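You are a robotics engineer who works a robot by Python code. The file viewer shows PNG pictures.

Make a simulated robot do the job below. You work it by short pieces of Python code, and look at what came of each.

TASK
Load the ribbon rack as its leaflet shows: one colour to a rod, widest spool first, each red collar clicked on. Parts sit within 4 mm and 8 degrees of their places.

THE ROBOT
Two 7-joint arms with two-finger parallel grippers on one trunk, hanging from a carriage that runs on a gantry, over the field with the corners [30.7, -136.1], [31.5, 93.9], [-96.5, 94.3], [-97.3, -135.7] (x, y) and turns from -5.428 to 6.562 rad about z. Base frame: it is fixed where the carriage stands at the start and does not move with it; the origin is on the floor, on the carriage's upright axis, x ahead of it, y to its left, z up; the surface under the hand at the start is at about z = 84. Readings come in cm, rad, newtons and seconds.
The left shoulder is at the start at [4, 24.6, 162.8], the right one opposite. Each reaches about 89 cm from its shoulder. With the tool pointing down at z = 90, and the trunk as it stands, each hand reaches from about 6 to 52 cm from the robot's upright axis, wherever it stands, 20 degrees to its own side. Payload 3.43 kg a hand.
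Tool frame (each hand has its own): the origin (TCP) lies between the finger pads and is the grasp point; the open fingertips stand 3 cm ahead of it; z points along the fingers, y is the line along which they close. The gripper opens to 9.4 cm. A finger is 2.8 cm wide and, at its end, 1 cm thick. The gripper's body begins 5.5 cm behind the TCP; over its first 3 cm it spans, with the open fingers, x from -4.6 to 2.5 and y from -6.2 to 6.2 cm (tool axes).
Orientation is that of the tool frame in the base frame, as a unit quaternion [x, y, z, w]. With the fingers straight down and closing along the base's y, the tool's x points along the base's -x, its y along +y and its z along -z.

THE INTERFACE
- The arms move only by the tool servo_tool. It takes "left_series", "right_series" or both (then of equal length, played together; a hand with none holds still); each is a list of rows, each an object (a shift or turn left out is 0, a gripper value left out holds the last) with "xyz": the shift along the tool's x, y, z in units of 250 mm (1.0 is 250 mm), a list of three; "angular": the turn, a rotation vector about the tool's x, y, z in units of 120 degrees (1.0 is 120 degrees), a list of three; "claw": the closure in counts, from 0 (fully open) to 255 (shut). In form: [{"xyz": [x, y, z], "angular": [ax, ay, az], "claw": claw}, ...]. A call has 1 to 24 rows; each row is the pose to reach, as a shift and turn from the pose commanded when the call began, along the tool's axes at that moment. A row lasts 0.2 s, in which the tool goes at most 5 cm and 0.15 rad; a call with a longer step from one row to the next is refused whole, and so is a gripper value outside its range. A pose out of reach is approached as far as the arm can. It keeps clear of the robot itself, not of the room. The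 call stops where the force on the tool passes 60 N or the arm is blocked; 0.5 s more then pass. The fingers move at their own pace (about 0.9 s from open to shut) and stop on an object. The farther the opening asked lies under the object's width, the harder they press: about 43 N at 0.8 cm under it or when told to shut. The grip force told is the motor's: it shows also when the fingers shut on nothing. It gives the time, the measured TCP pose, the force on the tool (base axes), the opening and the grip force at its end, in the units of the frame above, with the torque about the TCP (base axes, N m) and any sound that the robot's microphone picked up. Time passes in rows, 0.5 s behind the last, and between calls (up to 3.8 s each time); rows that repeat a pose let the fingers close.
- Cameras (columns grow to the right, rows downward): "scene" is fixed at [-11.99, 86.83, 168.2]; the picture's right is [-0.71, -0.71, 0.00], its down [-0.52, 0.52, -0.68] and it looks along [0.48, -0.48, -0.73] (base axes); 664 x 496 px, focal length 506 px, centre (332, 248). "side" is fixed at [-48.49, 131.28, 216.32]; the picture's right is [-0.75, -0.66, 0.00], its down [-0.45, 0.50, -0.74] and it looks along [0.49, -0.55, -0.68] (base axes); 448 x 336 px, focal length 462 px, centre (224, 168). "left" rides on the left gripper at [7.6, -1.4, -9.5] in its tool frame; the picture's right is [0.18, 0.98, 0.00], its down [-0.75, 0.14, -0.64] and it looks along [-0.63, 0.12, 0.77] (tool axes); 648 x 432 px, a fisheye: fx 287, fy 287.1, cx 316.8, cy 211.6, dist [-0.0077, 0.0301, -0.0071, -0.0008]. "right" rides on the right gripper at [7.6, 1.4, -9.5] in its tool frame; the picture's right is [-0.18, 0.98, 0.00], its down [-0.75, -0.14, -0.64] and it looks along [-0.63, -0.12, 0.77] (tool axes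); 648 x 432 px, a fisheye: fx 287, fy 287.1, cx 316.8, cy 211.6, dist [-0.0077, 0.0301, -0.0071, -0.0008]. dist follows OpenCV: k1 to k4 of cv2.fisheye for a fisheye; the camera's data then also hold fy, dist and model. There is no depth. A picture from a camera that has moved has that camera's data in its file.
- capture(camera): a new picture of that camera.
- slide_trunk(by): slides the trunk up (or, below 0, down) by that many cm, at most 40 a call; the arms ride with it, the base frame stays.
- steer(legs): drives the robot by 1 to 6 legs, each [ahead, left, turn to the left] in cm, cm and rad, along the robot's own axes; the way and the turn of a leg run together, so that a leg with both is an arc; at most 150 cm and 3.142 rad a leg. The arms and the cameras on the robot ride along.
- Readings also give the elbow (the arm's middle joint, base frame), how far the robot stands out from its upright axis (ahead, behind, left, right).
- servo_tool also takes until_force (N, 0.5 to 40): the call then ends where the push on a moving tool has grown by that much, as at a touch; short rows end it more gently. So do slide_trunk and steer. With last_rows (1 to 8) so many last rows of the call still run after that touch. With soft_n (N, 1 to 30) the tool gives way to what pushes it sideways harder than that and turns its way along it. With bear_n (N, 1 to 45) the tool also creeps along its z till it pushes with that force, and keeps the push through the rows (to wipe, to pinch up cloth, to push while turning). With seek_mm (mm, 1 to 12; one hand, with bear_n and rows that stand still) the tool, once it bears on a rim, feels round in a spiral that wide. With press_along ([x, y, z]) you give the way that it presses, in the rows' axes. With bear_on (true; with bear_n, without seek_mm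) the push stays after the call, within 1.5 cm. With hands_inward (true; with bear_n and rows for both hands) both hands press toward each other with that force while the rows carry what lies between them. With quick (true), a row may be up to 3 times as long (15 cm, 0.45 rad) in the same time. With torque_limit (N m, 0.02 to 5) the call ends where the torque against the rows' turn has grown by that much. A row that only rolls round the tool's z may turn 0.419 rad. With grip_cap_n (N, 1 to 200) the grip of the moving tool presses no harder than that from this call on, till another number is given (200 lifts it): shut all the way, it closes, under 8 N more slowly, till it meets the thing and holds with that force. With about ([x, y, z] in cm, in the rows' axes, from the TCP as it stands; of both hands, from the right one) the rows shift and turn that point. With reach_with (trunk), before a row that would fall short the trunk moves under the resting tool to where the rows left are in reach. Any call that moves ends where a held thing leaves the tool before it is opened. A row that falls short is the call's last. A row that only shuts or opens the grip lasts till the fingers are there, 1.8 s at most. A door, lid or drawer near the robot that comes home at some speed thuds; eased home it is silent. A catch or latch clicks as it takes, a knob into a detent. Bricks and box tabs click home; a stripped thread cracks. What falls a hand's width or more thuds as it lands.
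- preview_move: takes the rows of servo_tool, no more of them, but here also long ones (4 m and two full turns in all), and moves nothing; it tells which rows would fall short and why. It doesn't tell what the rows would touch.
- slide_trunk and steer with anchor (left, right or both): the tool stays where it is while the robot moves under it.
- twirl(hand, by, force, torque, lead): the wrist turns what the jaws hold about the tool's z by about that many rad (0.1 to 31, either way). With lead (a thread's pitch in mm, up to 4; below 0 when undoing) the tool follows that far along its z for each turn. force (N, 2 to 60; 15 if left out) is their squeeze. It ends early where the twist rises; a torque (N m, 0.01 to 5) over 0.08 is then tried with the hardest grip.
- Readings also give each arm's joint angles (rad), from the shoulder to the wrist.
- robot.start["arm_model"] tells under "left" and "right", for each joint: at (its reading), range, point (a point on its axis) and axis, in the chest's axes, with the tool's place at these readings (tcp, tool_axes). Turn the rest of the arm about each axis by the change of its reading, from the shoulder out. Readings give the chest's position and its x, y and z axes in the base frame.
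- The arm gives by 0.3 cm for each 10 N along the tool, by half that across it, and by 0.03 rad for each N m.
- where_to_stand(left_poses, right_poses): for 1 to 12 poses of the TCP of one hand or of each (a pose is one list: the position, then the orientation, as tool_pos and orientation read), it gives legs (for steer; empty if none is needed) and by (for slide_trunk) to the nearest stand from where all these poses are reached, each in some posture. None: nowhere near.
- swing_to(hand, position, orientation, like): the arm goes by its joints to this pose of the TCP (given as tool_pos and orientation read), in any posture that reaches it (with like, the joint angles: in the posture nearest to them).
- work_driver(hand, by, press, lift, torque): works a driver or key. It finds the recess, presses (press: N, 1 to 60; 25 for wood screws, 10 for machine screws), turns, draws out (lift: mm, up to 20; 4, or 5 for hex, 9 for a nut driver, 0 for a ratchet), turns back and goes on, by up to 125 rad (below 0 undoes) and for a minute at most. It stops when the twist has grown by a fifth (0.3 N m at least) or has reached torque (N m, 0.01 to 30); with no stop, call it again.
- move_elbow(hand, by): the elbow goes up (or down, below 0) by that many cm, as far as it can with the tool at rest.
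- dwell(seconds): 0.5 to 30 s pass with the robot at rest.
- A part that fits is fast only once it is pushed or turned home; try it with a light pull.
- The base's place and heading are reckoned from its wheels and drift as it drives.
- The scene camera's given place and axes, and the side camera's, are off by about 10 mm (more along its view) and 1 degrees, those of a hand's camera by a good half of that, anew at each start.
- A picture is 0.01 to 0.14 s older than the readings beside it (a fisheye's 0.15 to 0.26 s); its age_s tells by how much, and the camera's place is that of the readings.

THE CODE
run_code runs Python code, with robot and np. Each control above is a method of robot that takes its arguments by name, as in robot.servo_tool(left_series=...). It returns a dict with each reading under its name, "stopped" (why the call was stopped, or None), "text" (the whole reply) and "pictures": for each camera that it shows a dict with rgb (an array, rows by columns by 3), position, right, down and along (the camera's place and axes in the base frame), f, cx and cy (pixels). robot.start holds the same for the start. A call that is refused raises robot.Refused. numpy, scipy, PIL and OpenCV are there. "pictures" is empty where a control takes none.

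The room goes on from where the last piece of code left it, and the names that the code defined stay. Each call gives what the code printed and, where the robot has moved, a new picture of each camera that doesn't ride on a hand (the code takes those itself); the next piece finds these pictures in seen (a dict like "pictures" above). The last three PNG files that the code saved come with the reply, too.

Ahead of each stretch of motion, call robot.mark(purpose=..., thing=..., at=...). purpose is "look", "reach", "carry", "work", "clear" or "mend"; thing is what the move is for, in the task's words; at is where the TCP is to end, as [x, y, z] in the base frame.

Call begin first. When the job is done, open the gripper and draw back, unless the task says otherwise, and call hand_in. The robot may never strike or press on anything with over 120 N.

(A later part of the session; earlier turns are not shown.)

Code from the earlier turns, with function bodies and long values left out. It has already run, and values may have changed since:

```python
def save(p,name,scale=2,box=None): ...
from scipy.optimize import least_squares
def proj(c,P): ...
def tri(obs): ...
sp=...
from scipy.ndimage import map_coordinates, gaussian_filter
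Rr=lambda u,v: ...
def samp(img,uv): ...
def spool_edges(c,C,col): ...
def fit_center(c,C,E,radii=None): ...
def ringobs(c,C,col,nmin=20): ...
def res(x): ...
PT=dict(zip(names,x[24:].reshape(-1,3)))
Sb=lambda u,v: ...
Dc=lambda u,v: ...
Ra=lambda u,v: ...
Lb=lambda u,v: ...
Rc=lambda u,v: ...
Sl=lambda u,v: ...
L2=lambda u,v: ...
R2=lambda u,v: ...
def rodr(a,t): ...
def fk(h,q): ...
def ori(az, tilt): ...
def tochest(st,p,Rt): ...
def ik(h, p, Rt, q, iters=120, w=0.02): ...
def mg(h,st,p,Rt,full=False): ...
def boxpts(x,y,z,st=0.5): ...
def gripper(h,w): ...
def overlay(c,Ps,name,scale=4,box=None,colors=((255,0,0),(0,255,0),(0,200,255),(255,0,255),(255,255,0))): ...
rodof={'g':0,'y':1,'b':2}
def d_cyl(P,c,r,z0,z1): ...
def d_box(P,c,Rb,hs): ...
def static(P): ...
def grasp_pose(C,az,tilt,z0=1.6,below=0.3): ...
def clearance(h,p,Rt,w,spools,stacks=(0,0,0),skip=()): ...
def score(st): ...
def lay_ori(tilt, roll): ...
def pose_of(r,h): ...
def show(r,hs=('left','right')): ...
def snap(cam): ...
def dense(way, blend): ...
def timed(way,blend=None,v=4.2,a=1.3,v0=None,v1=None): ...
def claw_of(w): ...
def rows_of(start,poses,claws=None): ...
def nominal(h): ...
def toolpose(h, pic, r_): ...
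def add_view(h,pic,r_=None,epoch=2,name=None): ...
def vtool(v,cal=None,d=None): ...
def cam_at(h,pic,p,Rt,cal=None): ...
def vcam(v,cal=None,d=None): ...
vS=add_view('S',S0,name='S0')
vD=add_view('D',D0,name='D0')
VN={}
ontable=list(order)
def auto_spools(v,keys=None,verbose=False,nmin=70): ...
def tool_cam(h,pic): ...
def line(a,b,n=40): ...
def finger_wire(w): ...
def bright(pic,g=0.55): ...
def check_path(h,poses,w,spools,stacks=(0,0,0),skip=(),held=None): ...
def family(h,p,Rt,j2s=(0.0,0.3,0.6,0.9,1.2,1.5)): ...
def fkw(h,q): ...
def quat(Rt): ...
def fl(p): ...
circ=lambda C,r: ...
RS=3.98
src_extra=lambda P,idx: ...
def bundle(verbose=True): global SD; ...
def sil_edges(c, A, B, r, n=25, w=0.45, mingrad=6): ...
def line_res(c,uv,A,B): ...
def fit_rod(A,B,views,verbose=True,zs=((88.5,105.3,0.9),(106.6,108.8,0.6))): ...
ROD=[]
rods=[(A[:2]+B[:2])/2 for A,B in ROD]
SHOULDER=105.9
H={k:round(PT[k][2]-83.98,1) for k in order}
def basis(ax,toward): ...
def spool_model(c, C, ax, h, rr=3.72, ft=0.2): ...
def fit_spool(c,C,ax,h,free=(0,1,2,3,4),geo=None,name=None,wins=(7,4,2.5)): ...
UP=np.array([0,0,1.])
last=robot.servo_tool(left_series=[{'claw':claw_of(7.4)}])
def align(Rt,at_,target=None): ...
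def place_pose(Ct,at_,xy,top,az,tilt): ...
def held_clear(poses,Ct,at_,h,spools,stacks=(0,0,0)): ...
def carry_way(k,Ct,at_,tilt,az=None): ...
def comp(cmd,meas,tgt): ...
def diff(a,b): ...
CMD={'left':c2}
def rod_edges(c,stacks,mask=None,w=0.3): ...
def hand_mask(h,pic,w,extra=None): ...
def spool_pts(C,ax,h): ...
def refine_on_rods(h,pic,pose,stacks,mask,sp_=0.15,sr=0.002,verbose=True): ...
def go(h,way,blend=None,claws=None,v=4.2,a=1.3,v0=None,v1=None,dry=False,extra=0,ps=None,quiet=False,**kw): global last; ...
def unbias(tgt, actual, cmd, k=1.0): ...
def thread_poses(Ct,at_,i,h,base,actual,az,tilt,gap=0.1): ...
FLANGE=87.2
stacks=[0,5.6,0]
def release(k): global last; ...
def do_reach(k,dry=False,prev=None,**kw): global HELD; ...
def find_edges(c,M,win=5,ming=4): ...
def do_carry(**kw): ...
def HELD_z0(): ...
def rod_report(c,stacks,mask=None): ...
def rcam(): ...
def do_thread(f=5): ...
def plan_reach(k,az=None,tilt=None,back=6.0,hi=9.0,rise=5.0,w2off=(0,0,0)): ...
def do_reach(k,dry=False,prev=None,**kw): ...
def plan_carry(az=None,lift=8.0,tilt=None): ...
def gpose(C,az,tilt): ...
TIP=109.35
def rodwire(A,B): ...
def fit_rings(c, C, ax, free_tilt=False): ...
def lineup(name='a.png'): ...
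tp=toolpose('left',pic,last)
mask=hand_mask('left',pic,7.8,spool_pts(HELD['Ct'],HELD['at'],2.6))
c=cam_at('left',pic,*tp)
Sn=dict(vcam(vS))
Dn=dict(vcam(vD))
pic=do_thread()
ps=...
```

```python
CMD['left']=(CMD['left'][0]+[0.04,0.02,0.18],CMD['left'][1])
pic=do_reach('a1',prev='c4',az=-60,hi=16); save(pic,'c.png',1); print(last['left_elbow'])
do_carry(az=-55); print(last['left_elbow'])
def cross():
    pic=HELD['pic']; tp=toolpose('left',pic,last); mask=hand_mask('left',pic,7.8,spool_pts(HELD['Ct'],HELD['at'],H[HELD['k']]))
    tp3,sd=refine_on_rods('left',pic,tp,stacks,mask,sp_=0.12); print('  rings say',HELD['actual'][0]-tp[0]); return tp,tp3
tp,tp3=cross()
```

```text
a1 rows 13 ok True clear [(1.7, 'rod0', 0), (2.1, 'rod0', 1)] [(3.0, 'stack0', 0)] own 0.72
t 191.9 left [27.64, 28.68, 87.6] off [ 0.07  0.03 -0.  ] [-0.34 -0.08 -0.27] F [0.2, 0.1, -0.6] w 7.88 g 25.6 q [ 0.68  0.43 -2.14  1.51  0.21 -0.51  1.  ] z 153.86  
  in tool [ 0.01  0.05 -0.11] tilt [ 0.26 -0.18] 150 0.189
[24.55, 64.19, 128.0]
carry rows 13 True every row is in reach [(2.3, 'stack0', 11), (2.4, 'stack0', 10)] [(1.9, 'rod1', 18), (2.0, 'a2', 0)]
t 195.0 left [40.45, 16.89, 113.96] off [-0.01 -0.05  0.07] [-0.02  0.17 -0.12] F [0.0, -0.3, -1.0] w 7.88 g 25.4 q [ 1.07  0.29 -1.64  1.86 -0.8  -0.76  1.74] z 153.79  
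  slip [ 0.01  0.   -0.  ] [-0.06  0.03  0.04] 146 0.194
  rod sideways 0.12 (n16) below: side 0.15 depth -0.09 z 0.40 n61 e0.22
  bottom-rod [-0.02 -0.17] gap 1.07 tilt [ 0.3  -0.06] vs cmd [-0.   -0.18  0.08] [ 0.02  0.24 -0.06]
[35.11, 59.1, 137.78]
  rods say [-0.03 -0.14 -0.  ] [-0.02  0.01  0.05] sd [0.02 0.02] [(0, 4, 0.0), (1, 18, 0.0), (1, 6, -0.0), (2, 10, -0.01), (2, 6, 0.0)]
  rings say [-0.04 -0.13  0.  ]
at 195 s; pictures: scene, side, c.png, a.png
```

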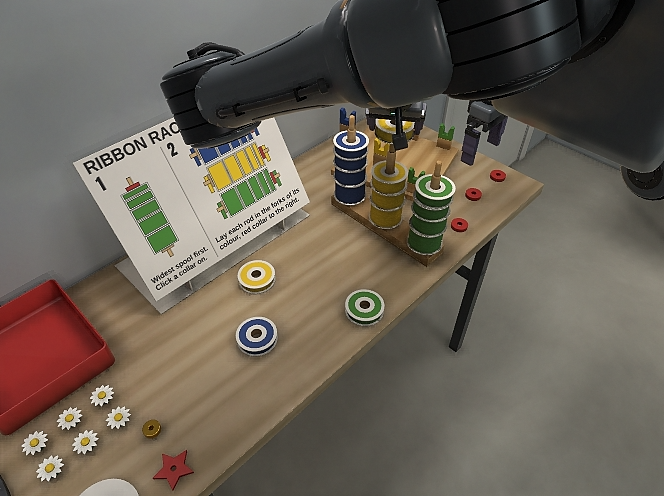

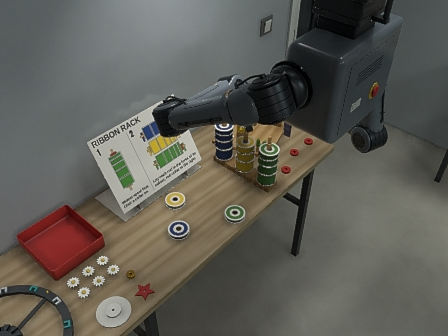

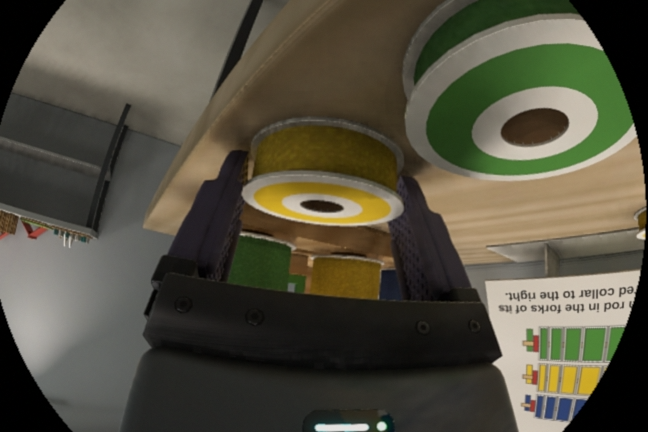

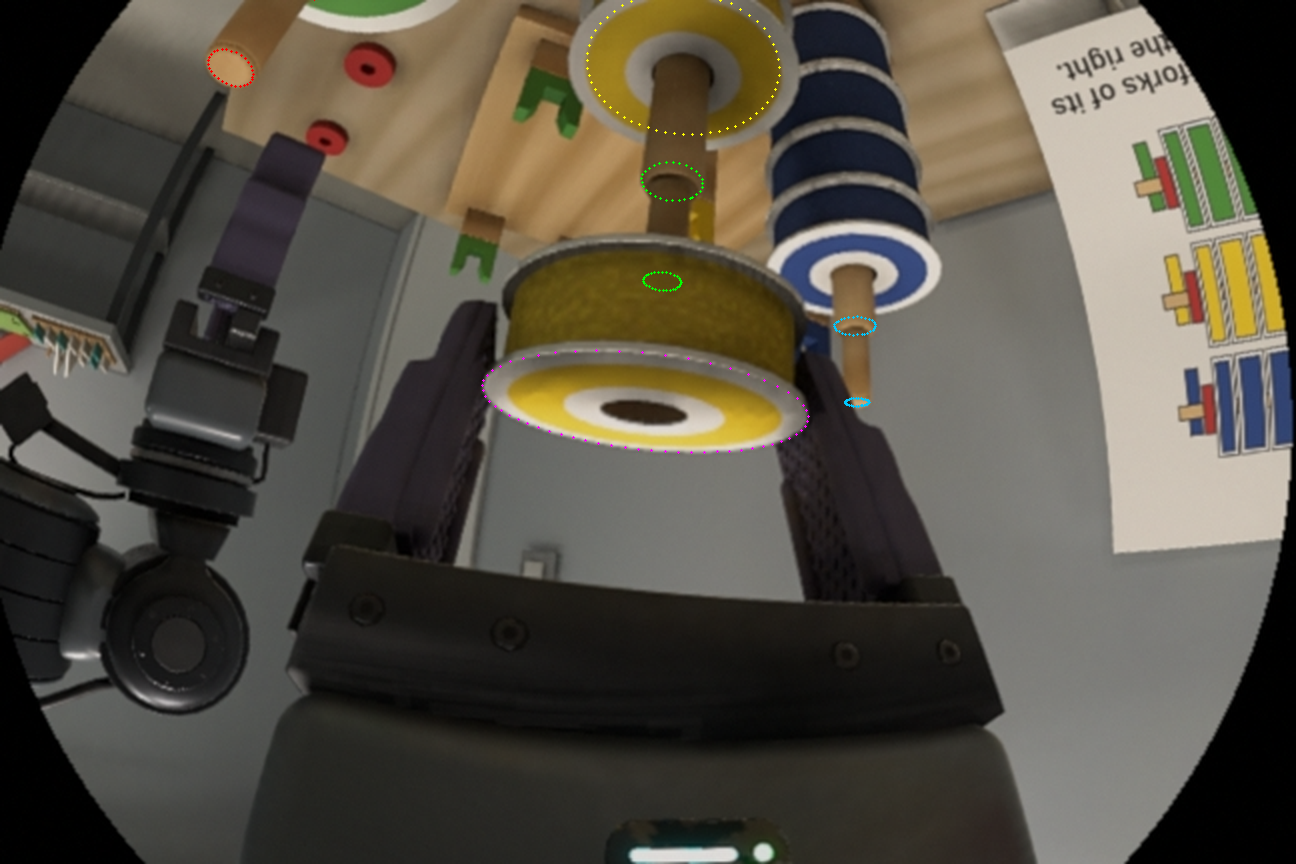

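```python
pic=do_thread(); save(pic,'b.png',1)
pic=do_reach('b4',prev='a1',az=-50,hi=10); save(pic,'c.png',1); print(last['left_elbow'])
do_carry(az=-55); print(last['left_elbow'])
tp,tp3=cross()
```

```text
t 199.4 left [40.41, 17.08, 104.24] off [-0.05 -0.03  0.06] [ 0.1   0.04 -0.22] F [-0.6, 0.2, 2.2] w 7.88 g 25.7 q [ 0.97  0.27 -1.82  1.66 -0.42 -0.71  1.47] z 153.82  
  left to go 0.06 (1.2, 'rod1', 3)
  slip [-0.  0.  0.] [ 0.04 -0.05 -0.03] 134 0.192
b4 rows 19 ok True clear [(0.9, 'stack0', 4), (1.0, 'stack0', 2)] [(1.3, 'stack0', 0)] own 0.72
t 205.3 left [37.56, 58.59, 87.49] off [-0.01  0.05 -0.02] [-0.04 -0.01  0.14] F [-0.4, 0.5, -0.6] w 7.78 g 25.5 q [ 0.73  0.92 -2.03  1.36  0.18  0.03  1.02] z 153.94  
  in tool [ 0.08  0.05 -0.13] tilt [-0.11  0.09] 135 0.215
[20.08, 77.89, 135.67]
carry rows 17 True every row is in reach [(3.1, 'rod2', 31), (3.1, 'rod2', 32)] [(2.1, 'rod2', 26), (3.5, 'rod2', 25)]
t 209.1 left [52.04, 16.88, 113.8] off [ 0.02  0.04 -0.03] [ 0.01  0.09 -0.04] F [-0.6, -0.1, -0.2] w 7.75 g 25.1 q [ 1.26  0.22 -1.74  1.53 -0.69 -0.43  1.68] z 153.65  
  slip [ 0.01 -0.   -0.01] [ 0.03  0.09 -0.02] 135 0.22
  rod sideways 0.08 (n12) below: side 0.13 depth -0.10 z 0.24 n69 e0.15
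  bottom-rod [-0.   -0.08] gap 1.03 tilt [0.12 0.05] vs cmd [ 0.01 -0.08  0.03] [ 0.03  0.07 -0.04]
[38.11, 56.93, 143.03]
  rods say [-0.1  -0.01 -0.  ] [-0.01 -0.02 -0.01] sd [0.02 0.03] [(1, 6, 0.0), (2, 10, -0.0)]
  rings say [-0.01 -0.11  0.  ]
at 209 s; pictures: scene, side, b.png, c.png, a.png
```

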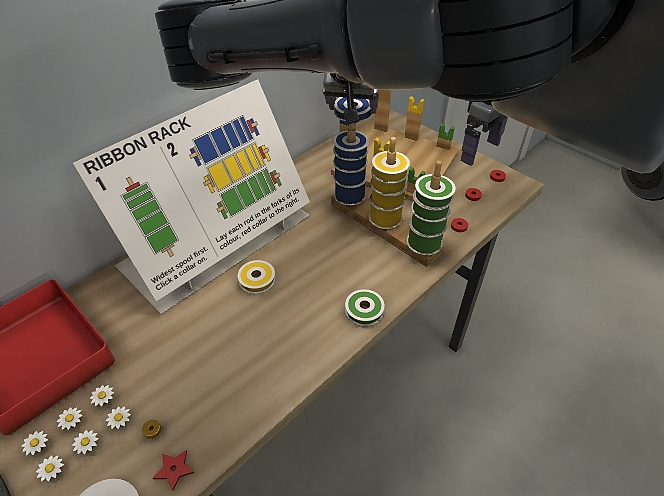

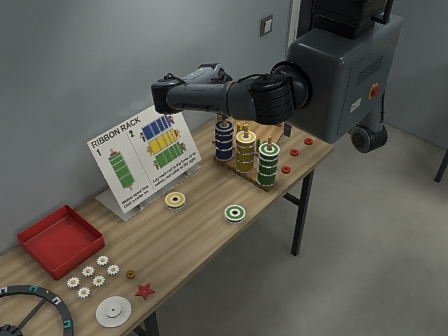

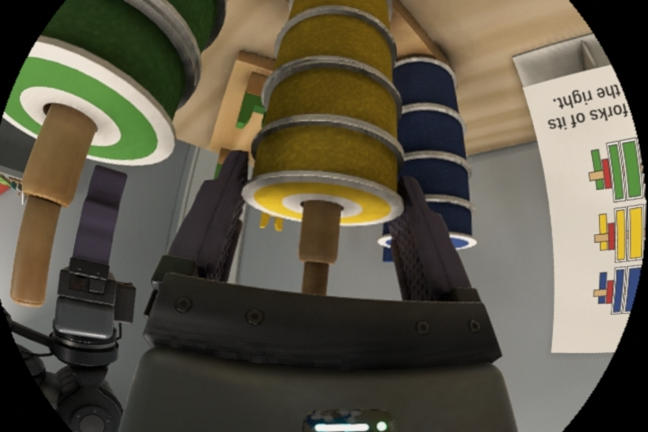

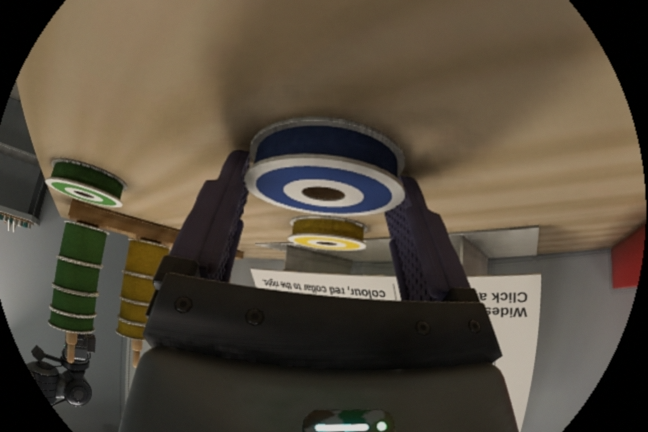

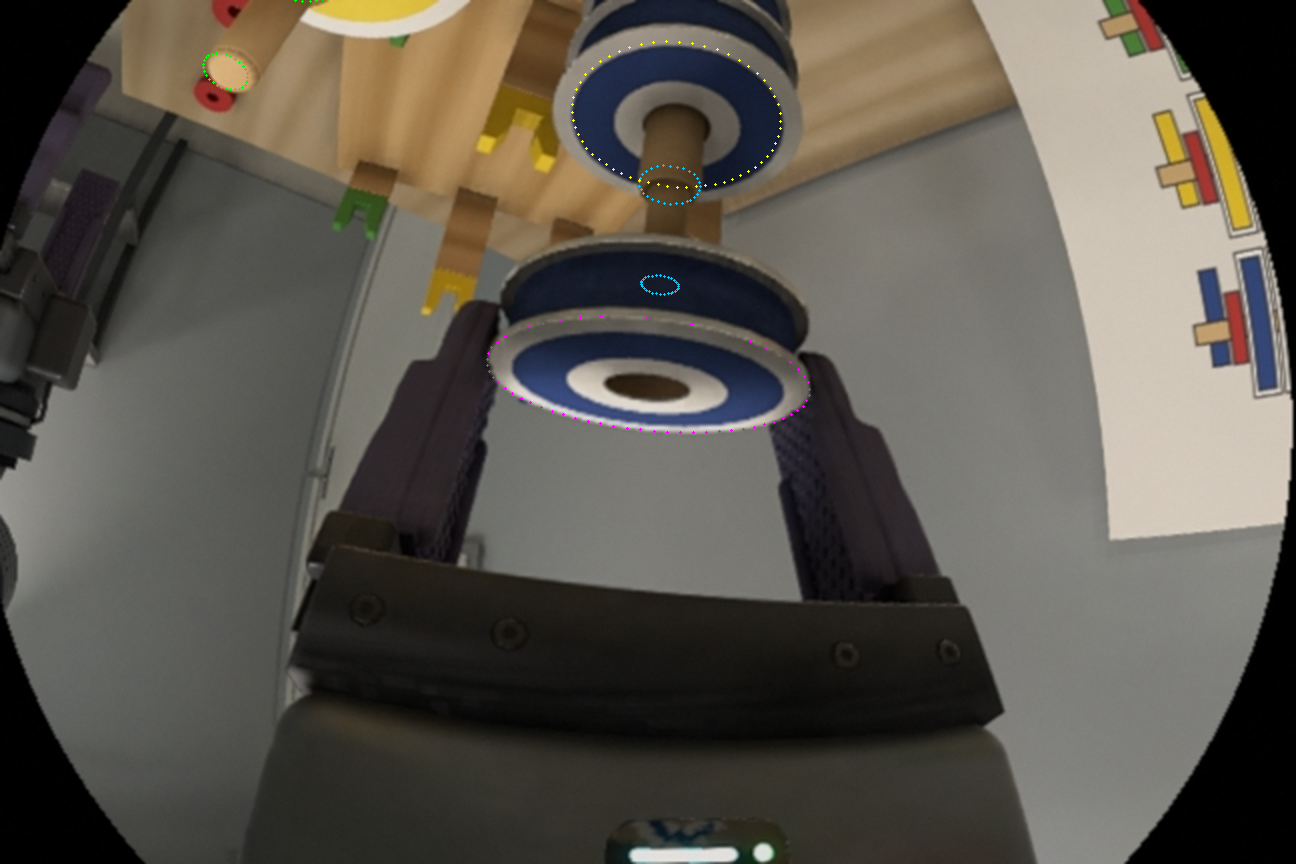

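```python
FLANGE=87.3; stacks=[s_ for s_ in stacks]
HELD['actual']=(0.75*HELD['actual'][0]+0.25*tp3[0],tp[1])
pic=do_thread(); save(pic,'b.png',1)
CMD['left']=(CMD['left'][0]+[0,0,0.5*(last['left_tool_pos'][2]-CMD['left'][0][2])],CMD['left'][1])
pic=do_reach('c3',prev='b4',az=-25,hi=10); save(pic,'c.png',1); print(last['left_elbow'])
do_carry(az=-55); print(last['left_elbow'])
tp,tp3=cross()
```

```text
t 212.4 left [52.04, 16.84, 106.83] off [ 0.   -0.05 -0.04] [-0.04  0.21 -0.08] F [-0.4, 0.3, 0.2] w 7.75 g 25.5 q [ 1.15  0.18 -1.81  1.37 -0.53 -0.4   1.55] z 154.01  
  left to go -0.04 (2.4, 'rod1', 2)
  slip [ 0.    0.   -0.01] [-0.1  -0.    0.07] 130 0.221
c3 rows 17 ok True clear [(2.3, 'rod1', 4), (2.3, 'rod1', 5)] [(2.3, 'rod1', 0)] own 0.72
t 217.3 left [49.3, 48.46, 87.53] off [ 0.06 -0.05  0.02] [-0.15  0.21 -0.14] F [1.1, 0.4, -0.9] w 7.71 g 18.3 q [ 0.81  0.61 -1.97  1.23  0.08 -0.34  1.5 ] z 153.96  
  in tool [ 0.11  0.05 -0.12] tilt [-0.09 -0.15] 134 0.155
[26.5, 69.58, 132.71]
carry rows 15 True every row is in reach [(2.2, 'rod1', 24), (2.2, 'rod1', 25)] [(1.9, 'rod1', 22), (2.8, 'leaf', 3)]
t 220.6 left [40.63, 16.91, 113.75] off [ 0.11  0.05 -0.1 ] [ 0.17 -0.23 -0.03] F [0.0, -0.9, -0.7] w 7.71 g 18.8 q [ 1.2   0.26 -1.78  1.86 -0.73 -0.71  1.84] z 154.05  
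  slip [ 0.01 -0.01 -0.01] [-0.05  0.13  0.03] 134 0.197
  rod sideways 0.02 (n16) below: side 0.02 depth -0.03 z 0.10 n69 e0.18
  bottom-rod [0.07 0.01] gap 0.96 tilt [-0.07 -0.2 ] vs cmd [ 0.08 -0.01 -0.04] [ 0.23 -0.21 -0.07]
[37.34, 58.03, 141.44]
  rods say [-0.08  0.06 -0.  ] [-0.01  0.01 -0.01] sd [0.02 0.02] [(0, 6, 0.0), (1, 10, 0.0), (1, 4, -0.01)]
  rings say [-0.   -0.03  0.  ]
at 221 s; pictures: scene, side, b.png, c.png, a.png
```

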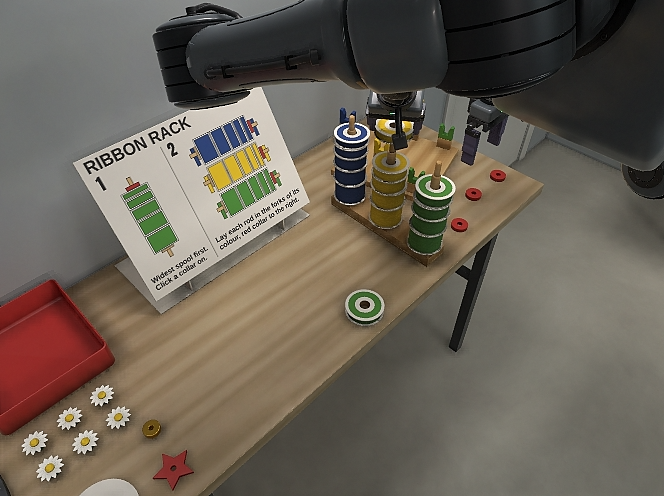

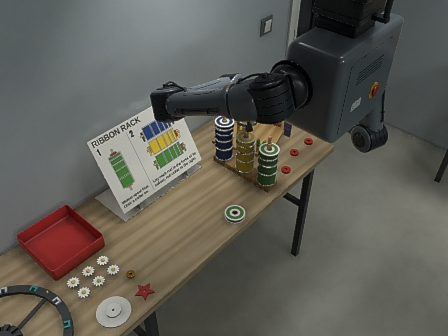

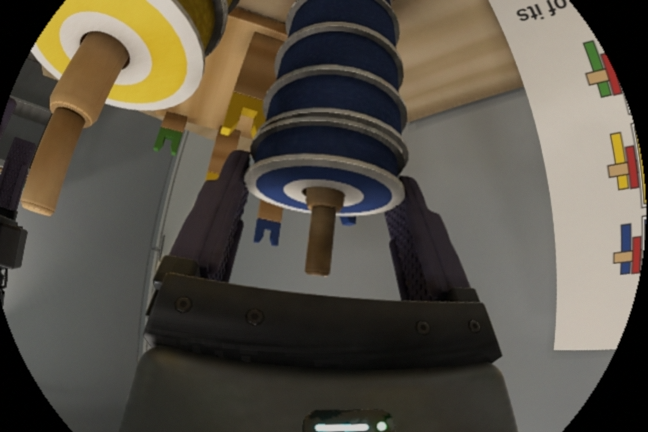

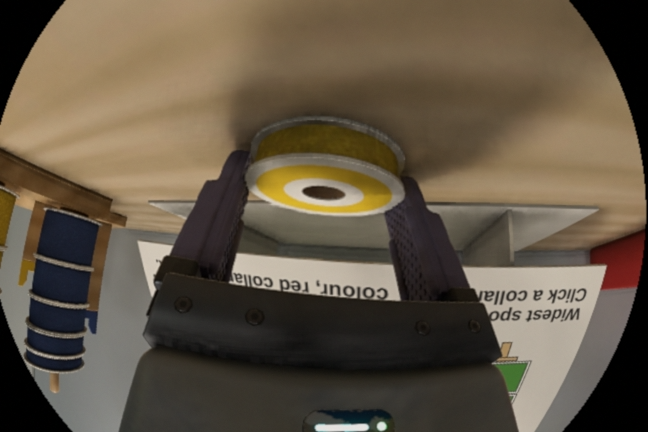

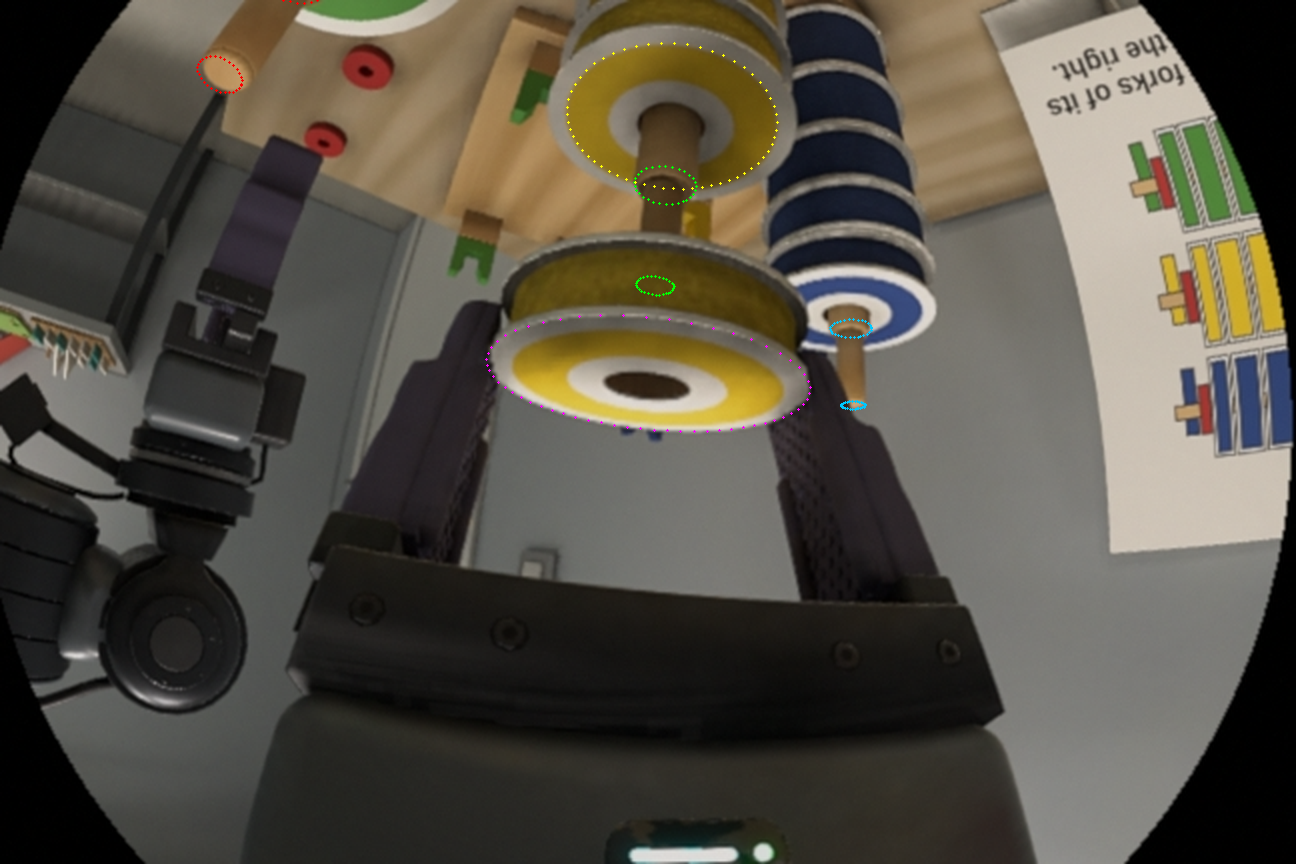

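```python
HELD['actual']=(0.75*HELD['actual'][0]+0.25*tp3[0],tp[1])
pic=do_thread(); save(pic,'b.png',1)
CMD['left']=(CMD['left'][0]+[0,0,0.5*(last['left_tool_pos'][2]-CMD['left'][0][2])],CMD['left'][1])
pic=do_reach('a2',prev='c3',az=-50,hi=13); save(pic,'c.png',1); print(last['left_elbow'])
do_carry(az=-55); print(last['left_elbow'])
tp,tp3=cross()
```

```text
t 223.9 left [40.41, 16.82, 106.86] off [-0.06 -0.03 -0.1 ] [ 0.11  0.2  -0.18] F [0.4, -0.9, -0.4] w 7.71 g 17.9 q [ 1.12  0.24 -1.9   1.72 -0.48 -0.68  1.67] z 154.0  
  left to go -0.10 (2.3, 'rod0', 2)
  slip [ 0.02 -0.01 -0.02] [-0.03 -0.04  0.02] 130 0.193
a2 rows 16 ok True clear [(2.2, 'rod0', 5), (2.2, 'stack2', 0)] [(2.2, 'rod0', 0)] own 0.72
t 229.0 left [27.22, 38.52, 87.59] off [-0.05 -0.05  0.08] [-0.07  0.08 -0.05] F [-0.4, 0.5, -0.1] w 7.82 g 25.6 q [ 0.65  0.64 -2.16  1.6   0.37 -0.48  0.99] z 153.9  
  in tool [ 0.16  0.04 -0.11] tilt [ 0.04 -0.  ] 136 0.222
[22.24, 70.57, 129.83]
carry rows 14 True every row is in reach [(2.8, 'rod0', 23), (2.9, 'rod0', 22)] [(1.6, 'rod0', 20), (2.6, 'rod0', 19)]
t 232.2 left [29.15, 16.85, 113.91] off [ 0.1  -0.05  0.02] [-0.21 -0.    0.12] F [0.0, -0.3, -0.3] w 7.82 g 25.5 q [ 0.92  0.25 -1.66  2.08 -0.92 -1.06  1.9 ] z 153.87  
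  slip [ 0.02 -0.   -0.01] [-0.08  0.11  0.05] 133 0.208
  rod sideways -0.08 (n11) below: side -0.22 depth -0.08 z 0.20 n70 e0.15
  bottom-rod [ 0.14 -0.08] gap 1.09 tilt [0.18 0.12] vs cmd [ 0.16 -0.09  0.09] [-0.13  0.04  0.03]
[32.53, 57.53, 133.39]
  rods say [0.04 0.07 0.  ] [-0.02  0.    0.09] sd [0.05 0.05] [(0, 10, -0.0), (0, 4, 0.0), (1, 4, -0.02), (2, 12, -0.0)]
  rings say [0.1  0.01 0.  ]
at 232 s; pictures: scene, side, b.png, c.png, a.png
```

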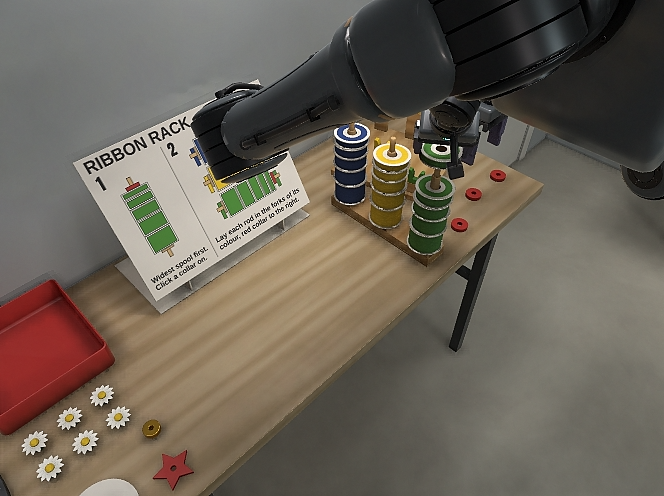

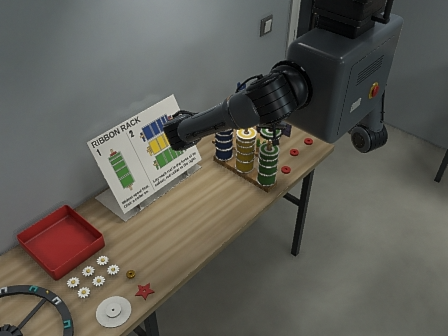

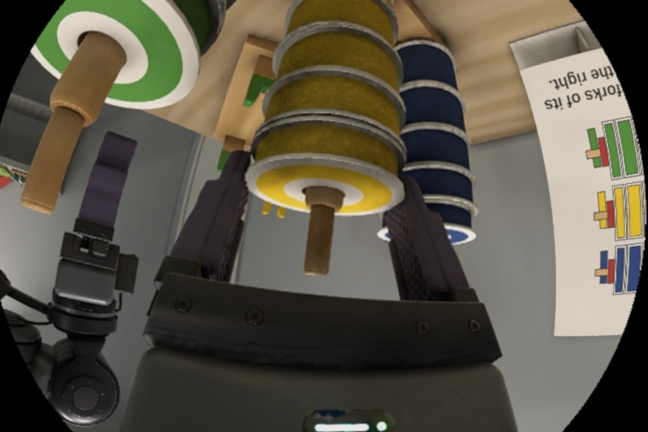

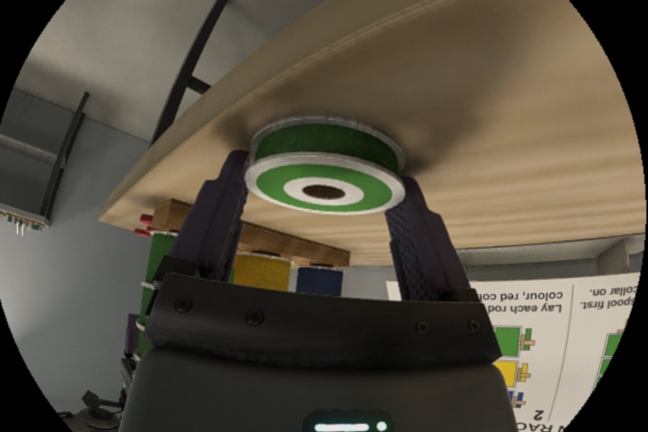

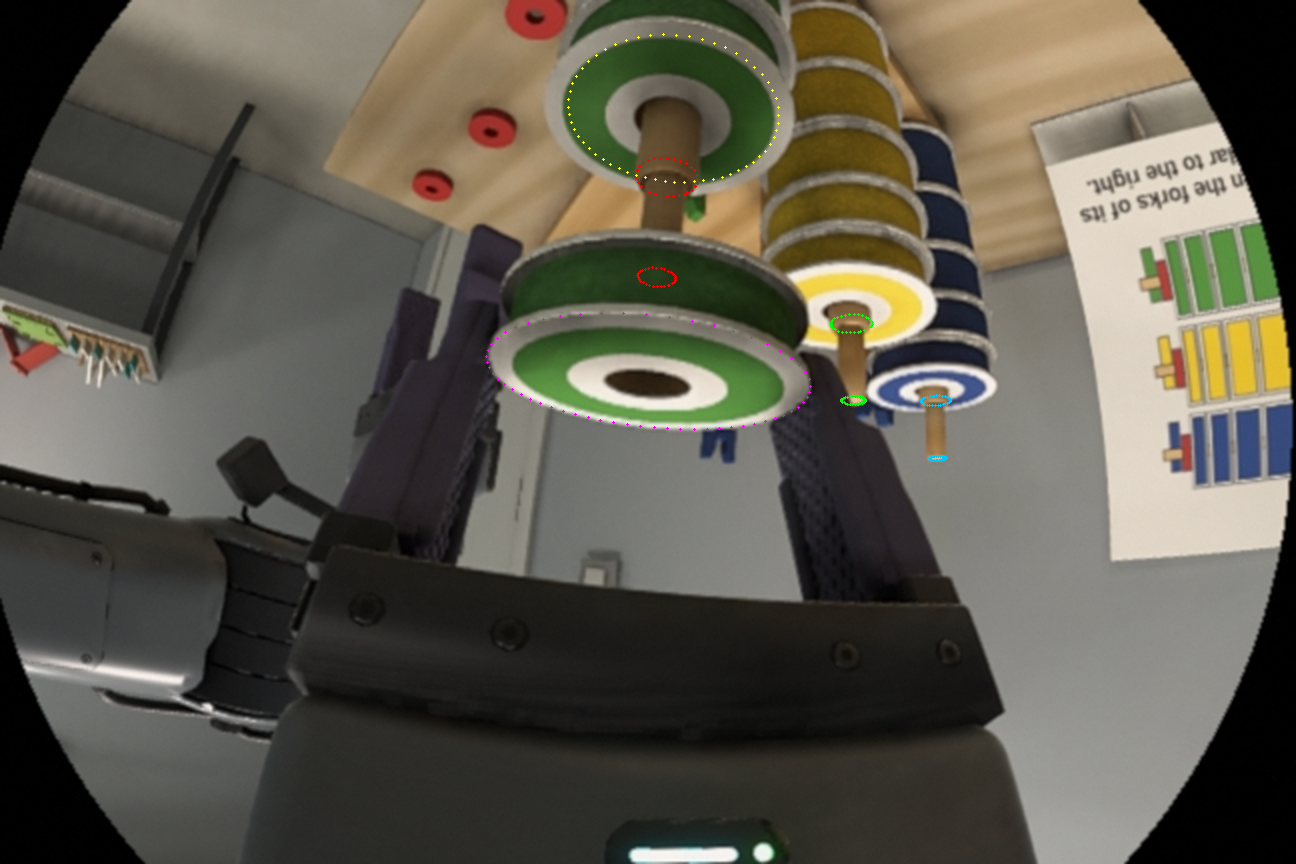

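```python
HELD['actual']=(0.6*HELD['actual'][0]+0.4*tp3[0],tp[1])
pic=do_thread(); save(pic,'b.png',1); print(stacks)
def redness(img):
    f=img.astype(float); return (f[...,0]-f[...,1])/(f[...,0]+f[...,1]+20)
def collar_edges(c,C,ro,th,ri,win=4):
    # outer silhouette of a short cylinder with top centre C
    g=redness(c['rgb']); aa=np.linspace(0,2*np.pi,72,endpoint=False); e=np.c_[np.cos(aa),np.sin(aa),0*aa]
    near=(e@(c['position']-C))>ro; Pq=C+ro*e-np.outer(near,[0,0,th]); uv=proj(c,Pq); t=proj(c,Pq+0.02*np.cross(UP,e))-uv
    n=np.c_[-t[:,1],t[:,0]]; n/=np.linalg.norm(n,axis=1)[:,None]; n*=np.sign(((uv-proj(c,C-[0,0,th/2]))*n).sum(1))[:,None]
    u=np.arange(-win,win+0.01,0.25); out=[]
    for i in range(72):
        if abs(e[i]@(c['position']-C)-ro)<0.15*np.linalg.norm((c['position']-C)[:2]): continue
        q=uv[i]+np.outer(u,n[i])
        if q.min()<1 or q[:,0].max()>g.shape[1]-2 or q[:,1].max()>g.shape[0]-2: continue
        rgb=samp(c['rgb'],q); v=map_coordinates(g,[q[:,1],q[:,0]],order=1)
        if v[:4].mean()<0.17 or v[:4].mean()-v[-4:].mean()<0.1: continue
        d=rgb[:,0]-rgb[:,1]; m=(d[2:6].mean()+d[-4:].mean())/2; j=[k for k in range(len(u)-1) if d[k]>=m>d[k+1]]
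        if not j: continue
        j=j[-1]; out.append((aa[i],near[i],q[j]+(d[j]-m)/(d[j]-d[j+1])*0.25*n[i],n[i]))
    return out
def fit_collar(cs,C,ro=2.0,th=0.8,free=(0,1,2,3,4),verbose=True):
    p=np.r_[C,ro,th]
    for win in (7,4,3):
        D_=[(c,collar_edges(c,p[:3],p[3],p[4],0.6,win)) for c in cs]; D_=[(c,[np.array([o[j] for o in E]) for j in range(4)]) for c,E in D_ if len(E)>15]
        def f(u):
            q=p.copy(); q[list(free)]=u
            return np.concatenate([((proj(c,q[:3]+q[3]*np.c_[np.cos(a),np.sin(a),0*a]-np.outer(nr,[0,0,q[4]]))-e)*n).sum(1) for c,(a,nr,e,n) in D_])
        s=least_squares(f,p[list(free)],loss='cauchy',f_scale=0.3); p[list(free)]=s.x
    if verbose: print('collar',np.round(p,2),len(D_),len(s.fun),round(float(np.median(np.abs(s.fun))),2))
    return p
cs=[vcam(VN[n]) for n in ('R2','R3','R4','L0','L1')]
for k,C in (('col1',[28.3,3.7,84.8]),('col2',[32.2,-7.7,84.8]),('col3',[32.2,-19.4,84.8])):
    p=fit_collar(cs,np.array(C)); PT[k]=p[:3]; RO,TH=p[3:]
overlay(vcam(VN['R4']),[np.vstack([circ(PT[k],RO),circ(PT[k],0.6)[::3]]) for k in ('col1','col2','col3')],'a.png',5,(140,20,420,170))
```

```text
t 235.5 left [29.0, 16.99, 106.85] off [ 0.07  0.04 -0.02] [ 0.11 -0.09  0.03] F [0.8, 1.1, 0.2] w 7.82 g 25.4 q [ 0.96  0.25 -1.93  1.94 -0.43 -1.    1.61] z 153.73  
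  left to go -0.02 (2.5, 'stack1', 2)
  slip [ 0.    0.   -0.01] [ 0.04 -0.01 -0.03] 128 0.227
[np.float64(17.9), np.float64(17.9), np.float64(17.9)]
collar [28.39  3.5  84.85  2.01  0.13] 5 325 0.12
collar [32.41 -8.46 84.9   1.98  0.31] 5 323 0.14
collar [ 32.08 -19.41  84.95   1.94   0.43] 5 325 0.17
at 236 s; pictures: scene, side, b.png, a.png
```

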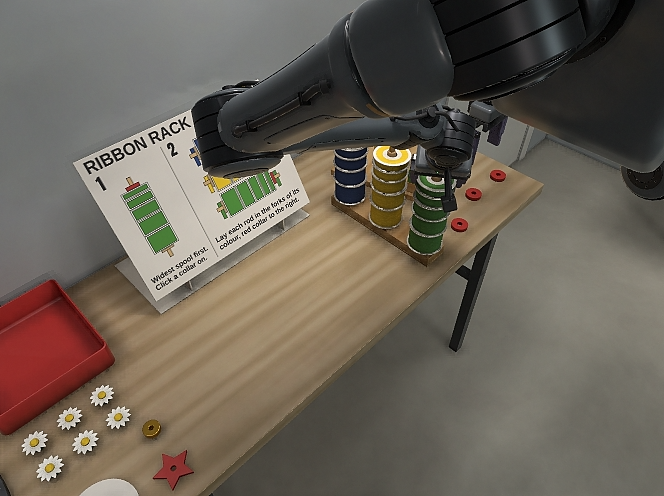

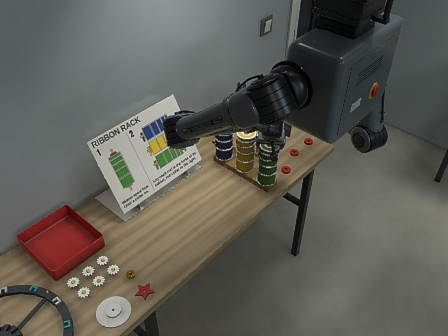

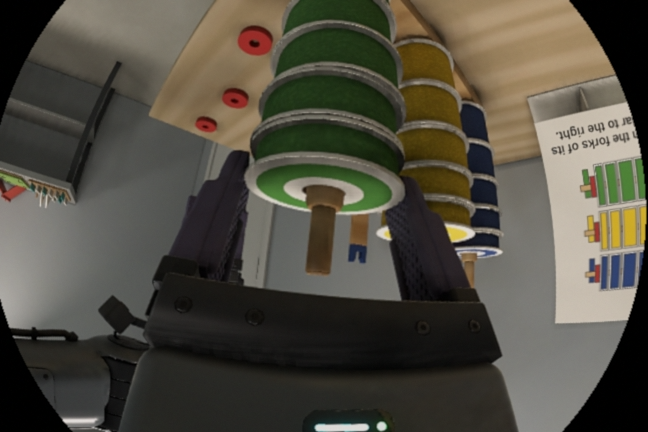

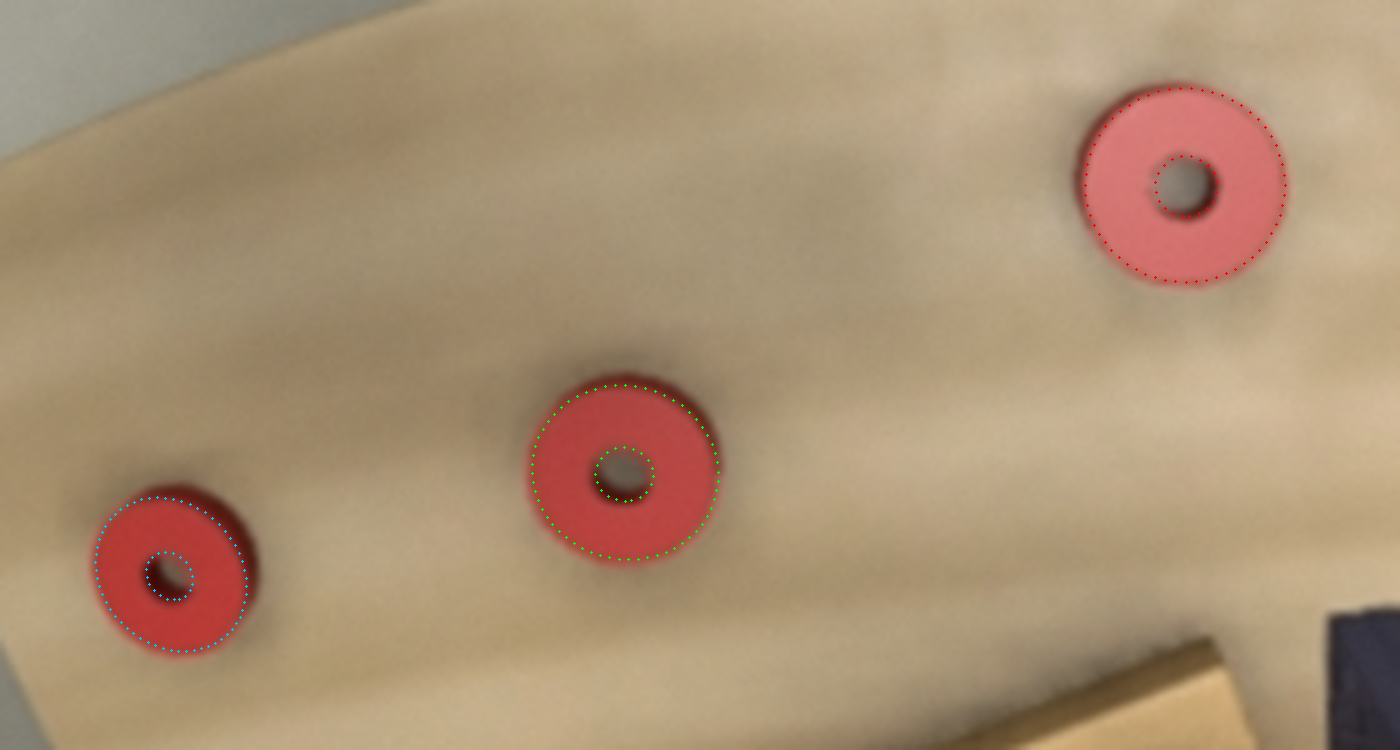

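```python
ontable.clear()
CMD['right']=(np.array(last['right_tool_pos']),ori(0,0)); print(CMD['right'][0],vtool(VN['R4']),last['right_orientation'])
def go2(psL,psR,clL=None,clR=None,dry=False,**kw):
    global last
    n=max(len(psL),len(psR)); psL=psL+[psL[-1]]*(n-len(psL)); psR=psR+[psR[-1]]*(n-len(psR))
    a=dict(left_series=rows_of(CMD['left'],psL,clL),right_series=rows_of(CMD['right'],psR,clR))
    if dry: print(n,robot.preview_move(**a)['text']); return
    last=robot.servo_tool(**a,**kw); show(last)
    for h,ps in (('left',psL),('right',psR)): print(h,'off',*diff(pose_of(last,h),ps[-1])); CMD[h]=ps[-1]
cur=CMD['left']; park=(np.array([34,38,105.5]),ori(-68,35))
psL=timed([cur,(cur[0]+[-2.9,4.1,5.0],cur[1]),park],[3.5]); print(check_path('left',psL,9.4,[],stacks,skip=('stack0',)))
gR=(np.r_[PT['col1'][:2],88.2],ori(0,0))
psR=timed([CMD['right'],(gR[0]+[0,0,7],gR[1]),gR],[4]); print(check_path('right',psR,9.4,[],stacks),check_path('right',psR[-2:],5.8,[],stacks,skip=('table',)))
go2(psL,psR,None,{0:claw_of(5.8)},dry=True)
c=cam_at('left',pic,park[0]+[0,0,8],park[1]); print(proj(c,[np.r_[r_,109.5] for r_ in rods]))
```

```text
[ 30.93  -3.16 103.78] (array([ 30.93,  -3.09, 103.9 ]), array([[-1.,  0., -0.],
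       [ 0.,  1., -0.],
       [ 0., -0., -1.]])) [0.001, 1.0, -0.001, 0.0]
[(2.5, 'stack1', 0), (3.7, 'rod0', 1), (4.1, 'rod0', 2)]
[(1.2, 'table', 7), (1.8, 'table', 6), (2.7, 'stack0', 4)] [(2.7, 'stack0', 0), (2.7, 'stack0', 1)]
10 every row is in reach
[[192.96 206.86]
 [283.71 227.39]
 [356.6  242.67]]
at 236 s; pictures: scene, side
```

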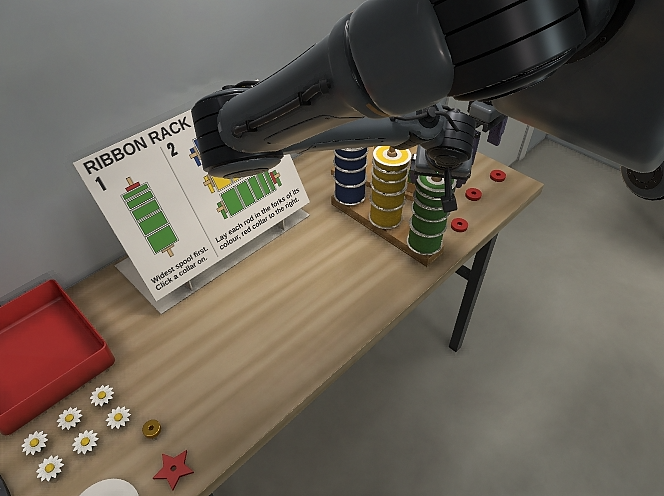

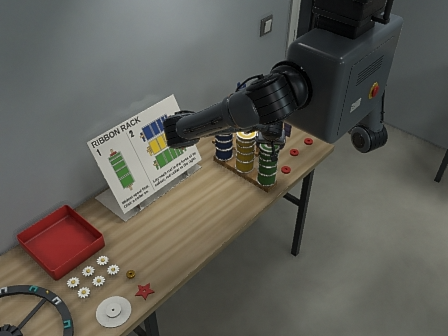

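```python
park=(np.array([35,43,105.5]),ori(-77,35))
c=cam_at('left',pic,park[0]+[0,0,8],park[1]); print(proj(c,[np.r_[r_,109.5] for r_ in rods]))
CMD['right']=(np.array([30.95,-3.1,103.85]),ori(0,0))
psL=timed([cur,(cur[0]+[-2.9,4.1,5.0],cur[1]),park],[3.5]); psR=timed([CMD['right'],(gR[0]+[0,0,7],gR[1]),gR],[4])
go2(psL,psR,None,{0:claw_of(5.8)},dry=True)
release('a2')
robot.mark(purpose='reach',thing='red collar',at=fl(np.r_[PT['col1'][:2],87]))
go2(psL,psR,None,{0:claw_of(5.8)})
Rp=snap('right'); Lp=snap('left'); tp=toolpose('right',Rp,last); c=cam_at('right',Rp,*tp)
p=fit_collar([c],PT['col1'],2.0,0.6,free=(0,1)); print(p[:3]-PT['col1'])
overlay(c,[np.vstack([circ(p[:3],2.0),circ(p[:3],0.62)[::3]])],'a.png',2); save(Lp,'b.png',2)
```

```text
[[212.2  220.18]
 [293.24 235.07]
 [363.99 246.79]]
11 every row is in reach
t 238.8 stopped None chest [2.11, 27.98, 154.07]
  left [34.98, 42.91, 105.51] [0.593, 0.747, -0.188, 0.236] F [0.9, -0.1, 0.5] M [0.02, 0.02, 0.02] w 9.4 g 0.0 q [1.194, 0.997, -2.119, 2.026, -0.274, -0.199, 0.904]
  right [28.59, 3.59, 88.29] [0.001, 1.0, -0.001, 0.0] F [0.3, -0.1, 0.3] M [-0.01, -0.01, 0.03] w 5.79 g 0.1 q [-0.412, 0.026, -0.019, 1.656, -0.051, -1.243, 0.077]
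  text: ["left joints allow a turn about the tool's z of: [4.014, -2.094]", "right joints allow a turn about the tool's z of: [1.047, -5.585]"]
left off [-0.02 -0.09  0.01] [-0.12  0.03  0.09]
right off [0.2  0.09 0.09] [-0.11  0.   -0.11]
collar [28.63  3.5  84.85  2.    0.6 ] 1 61 0.18
[0.24 0.   0.  ]
at 239 s; pictures: scene, side, a.png, b.png
```

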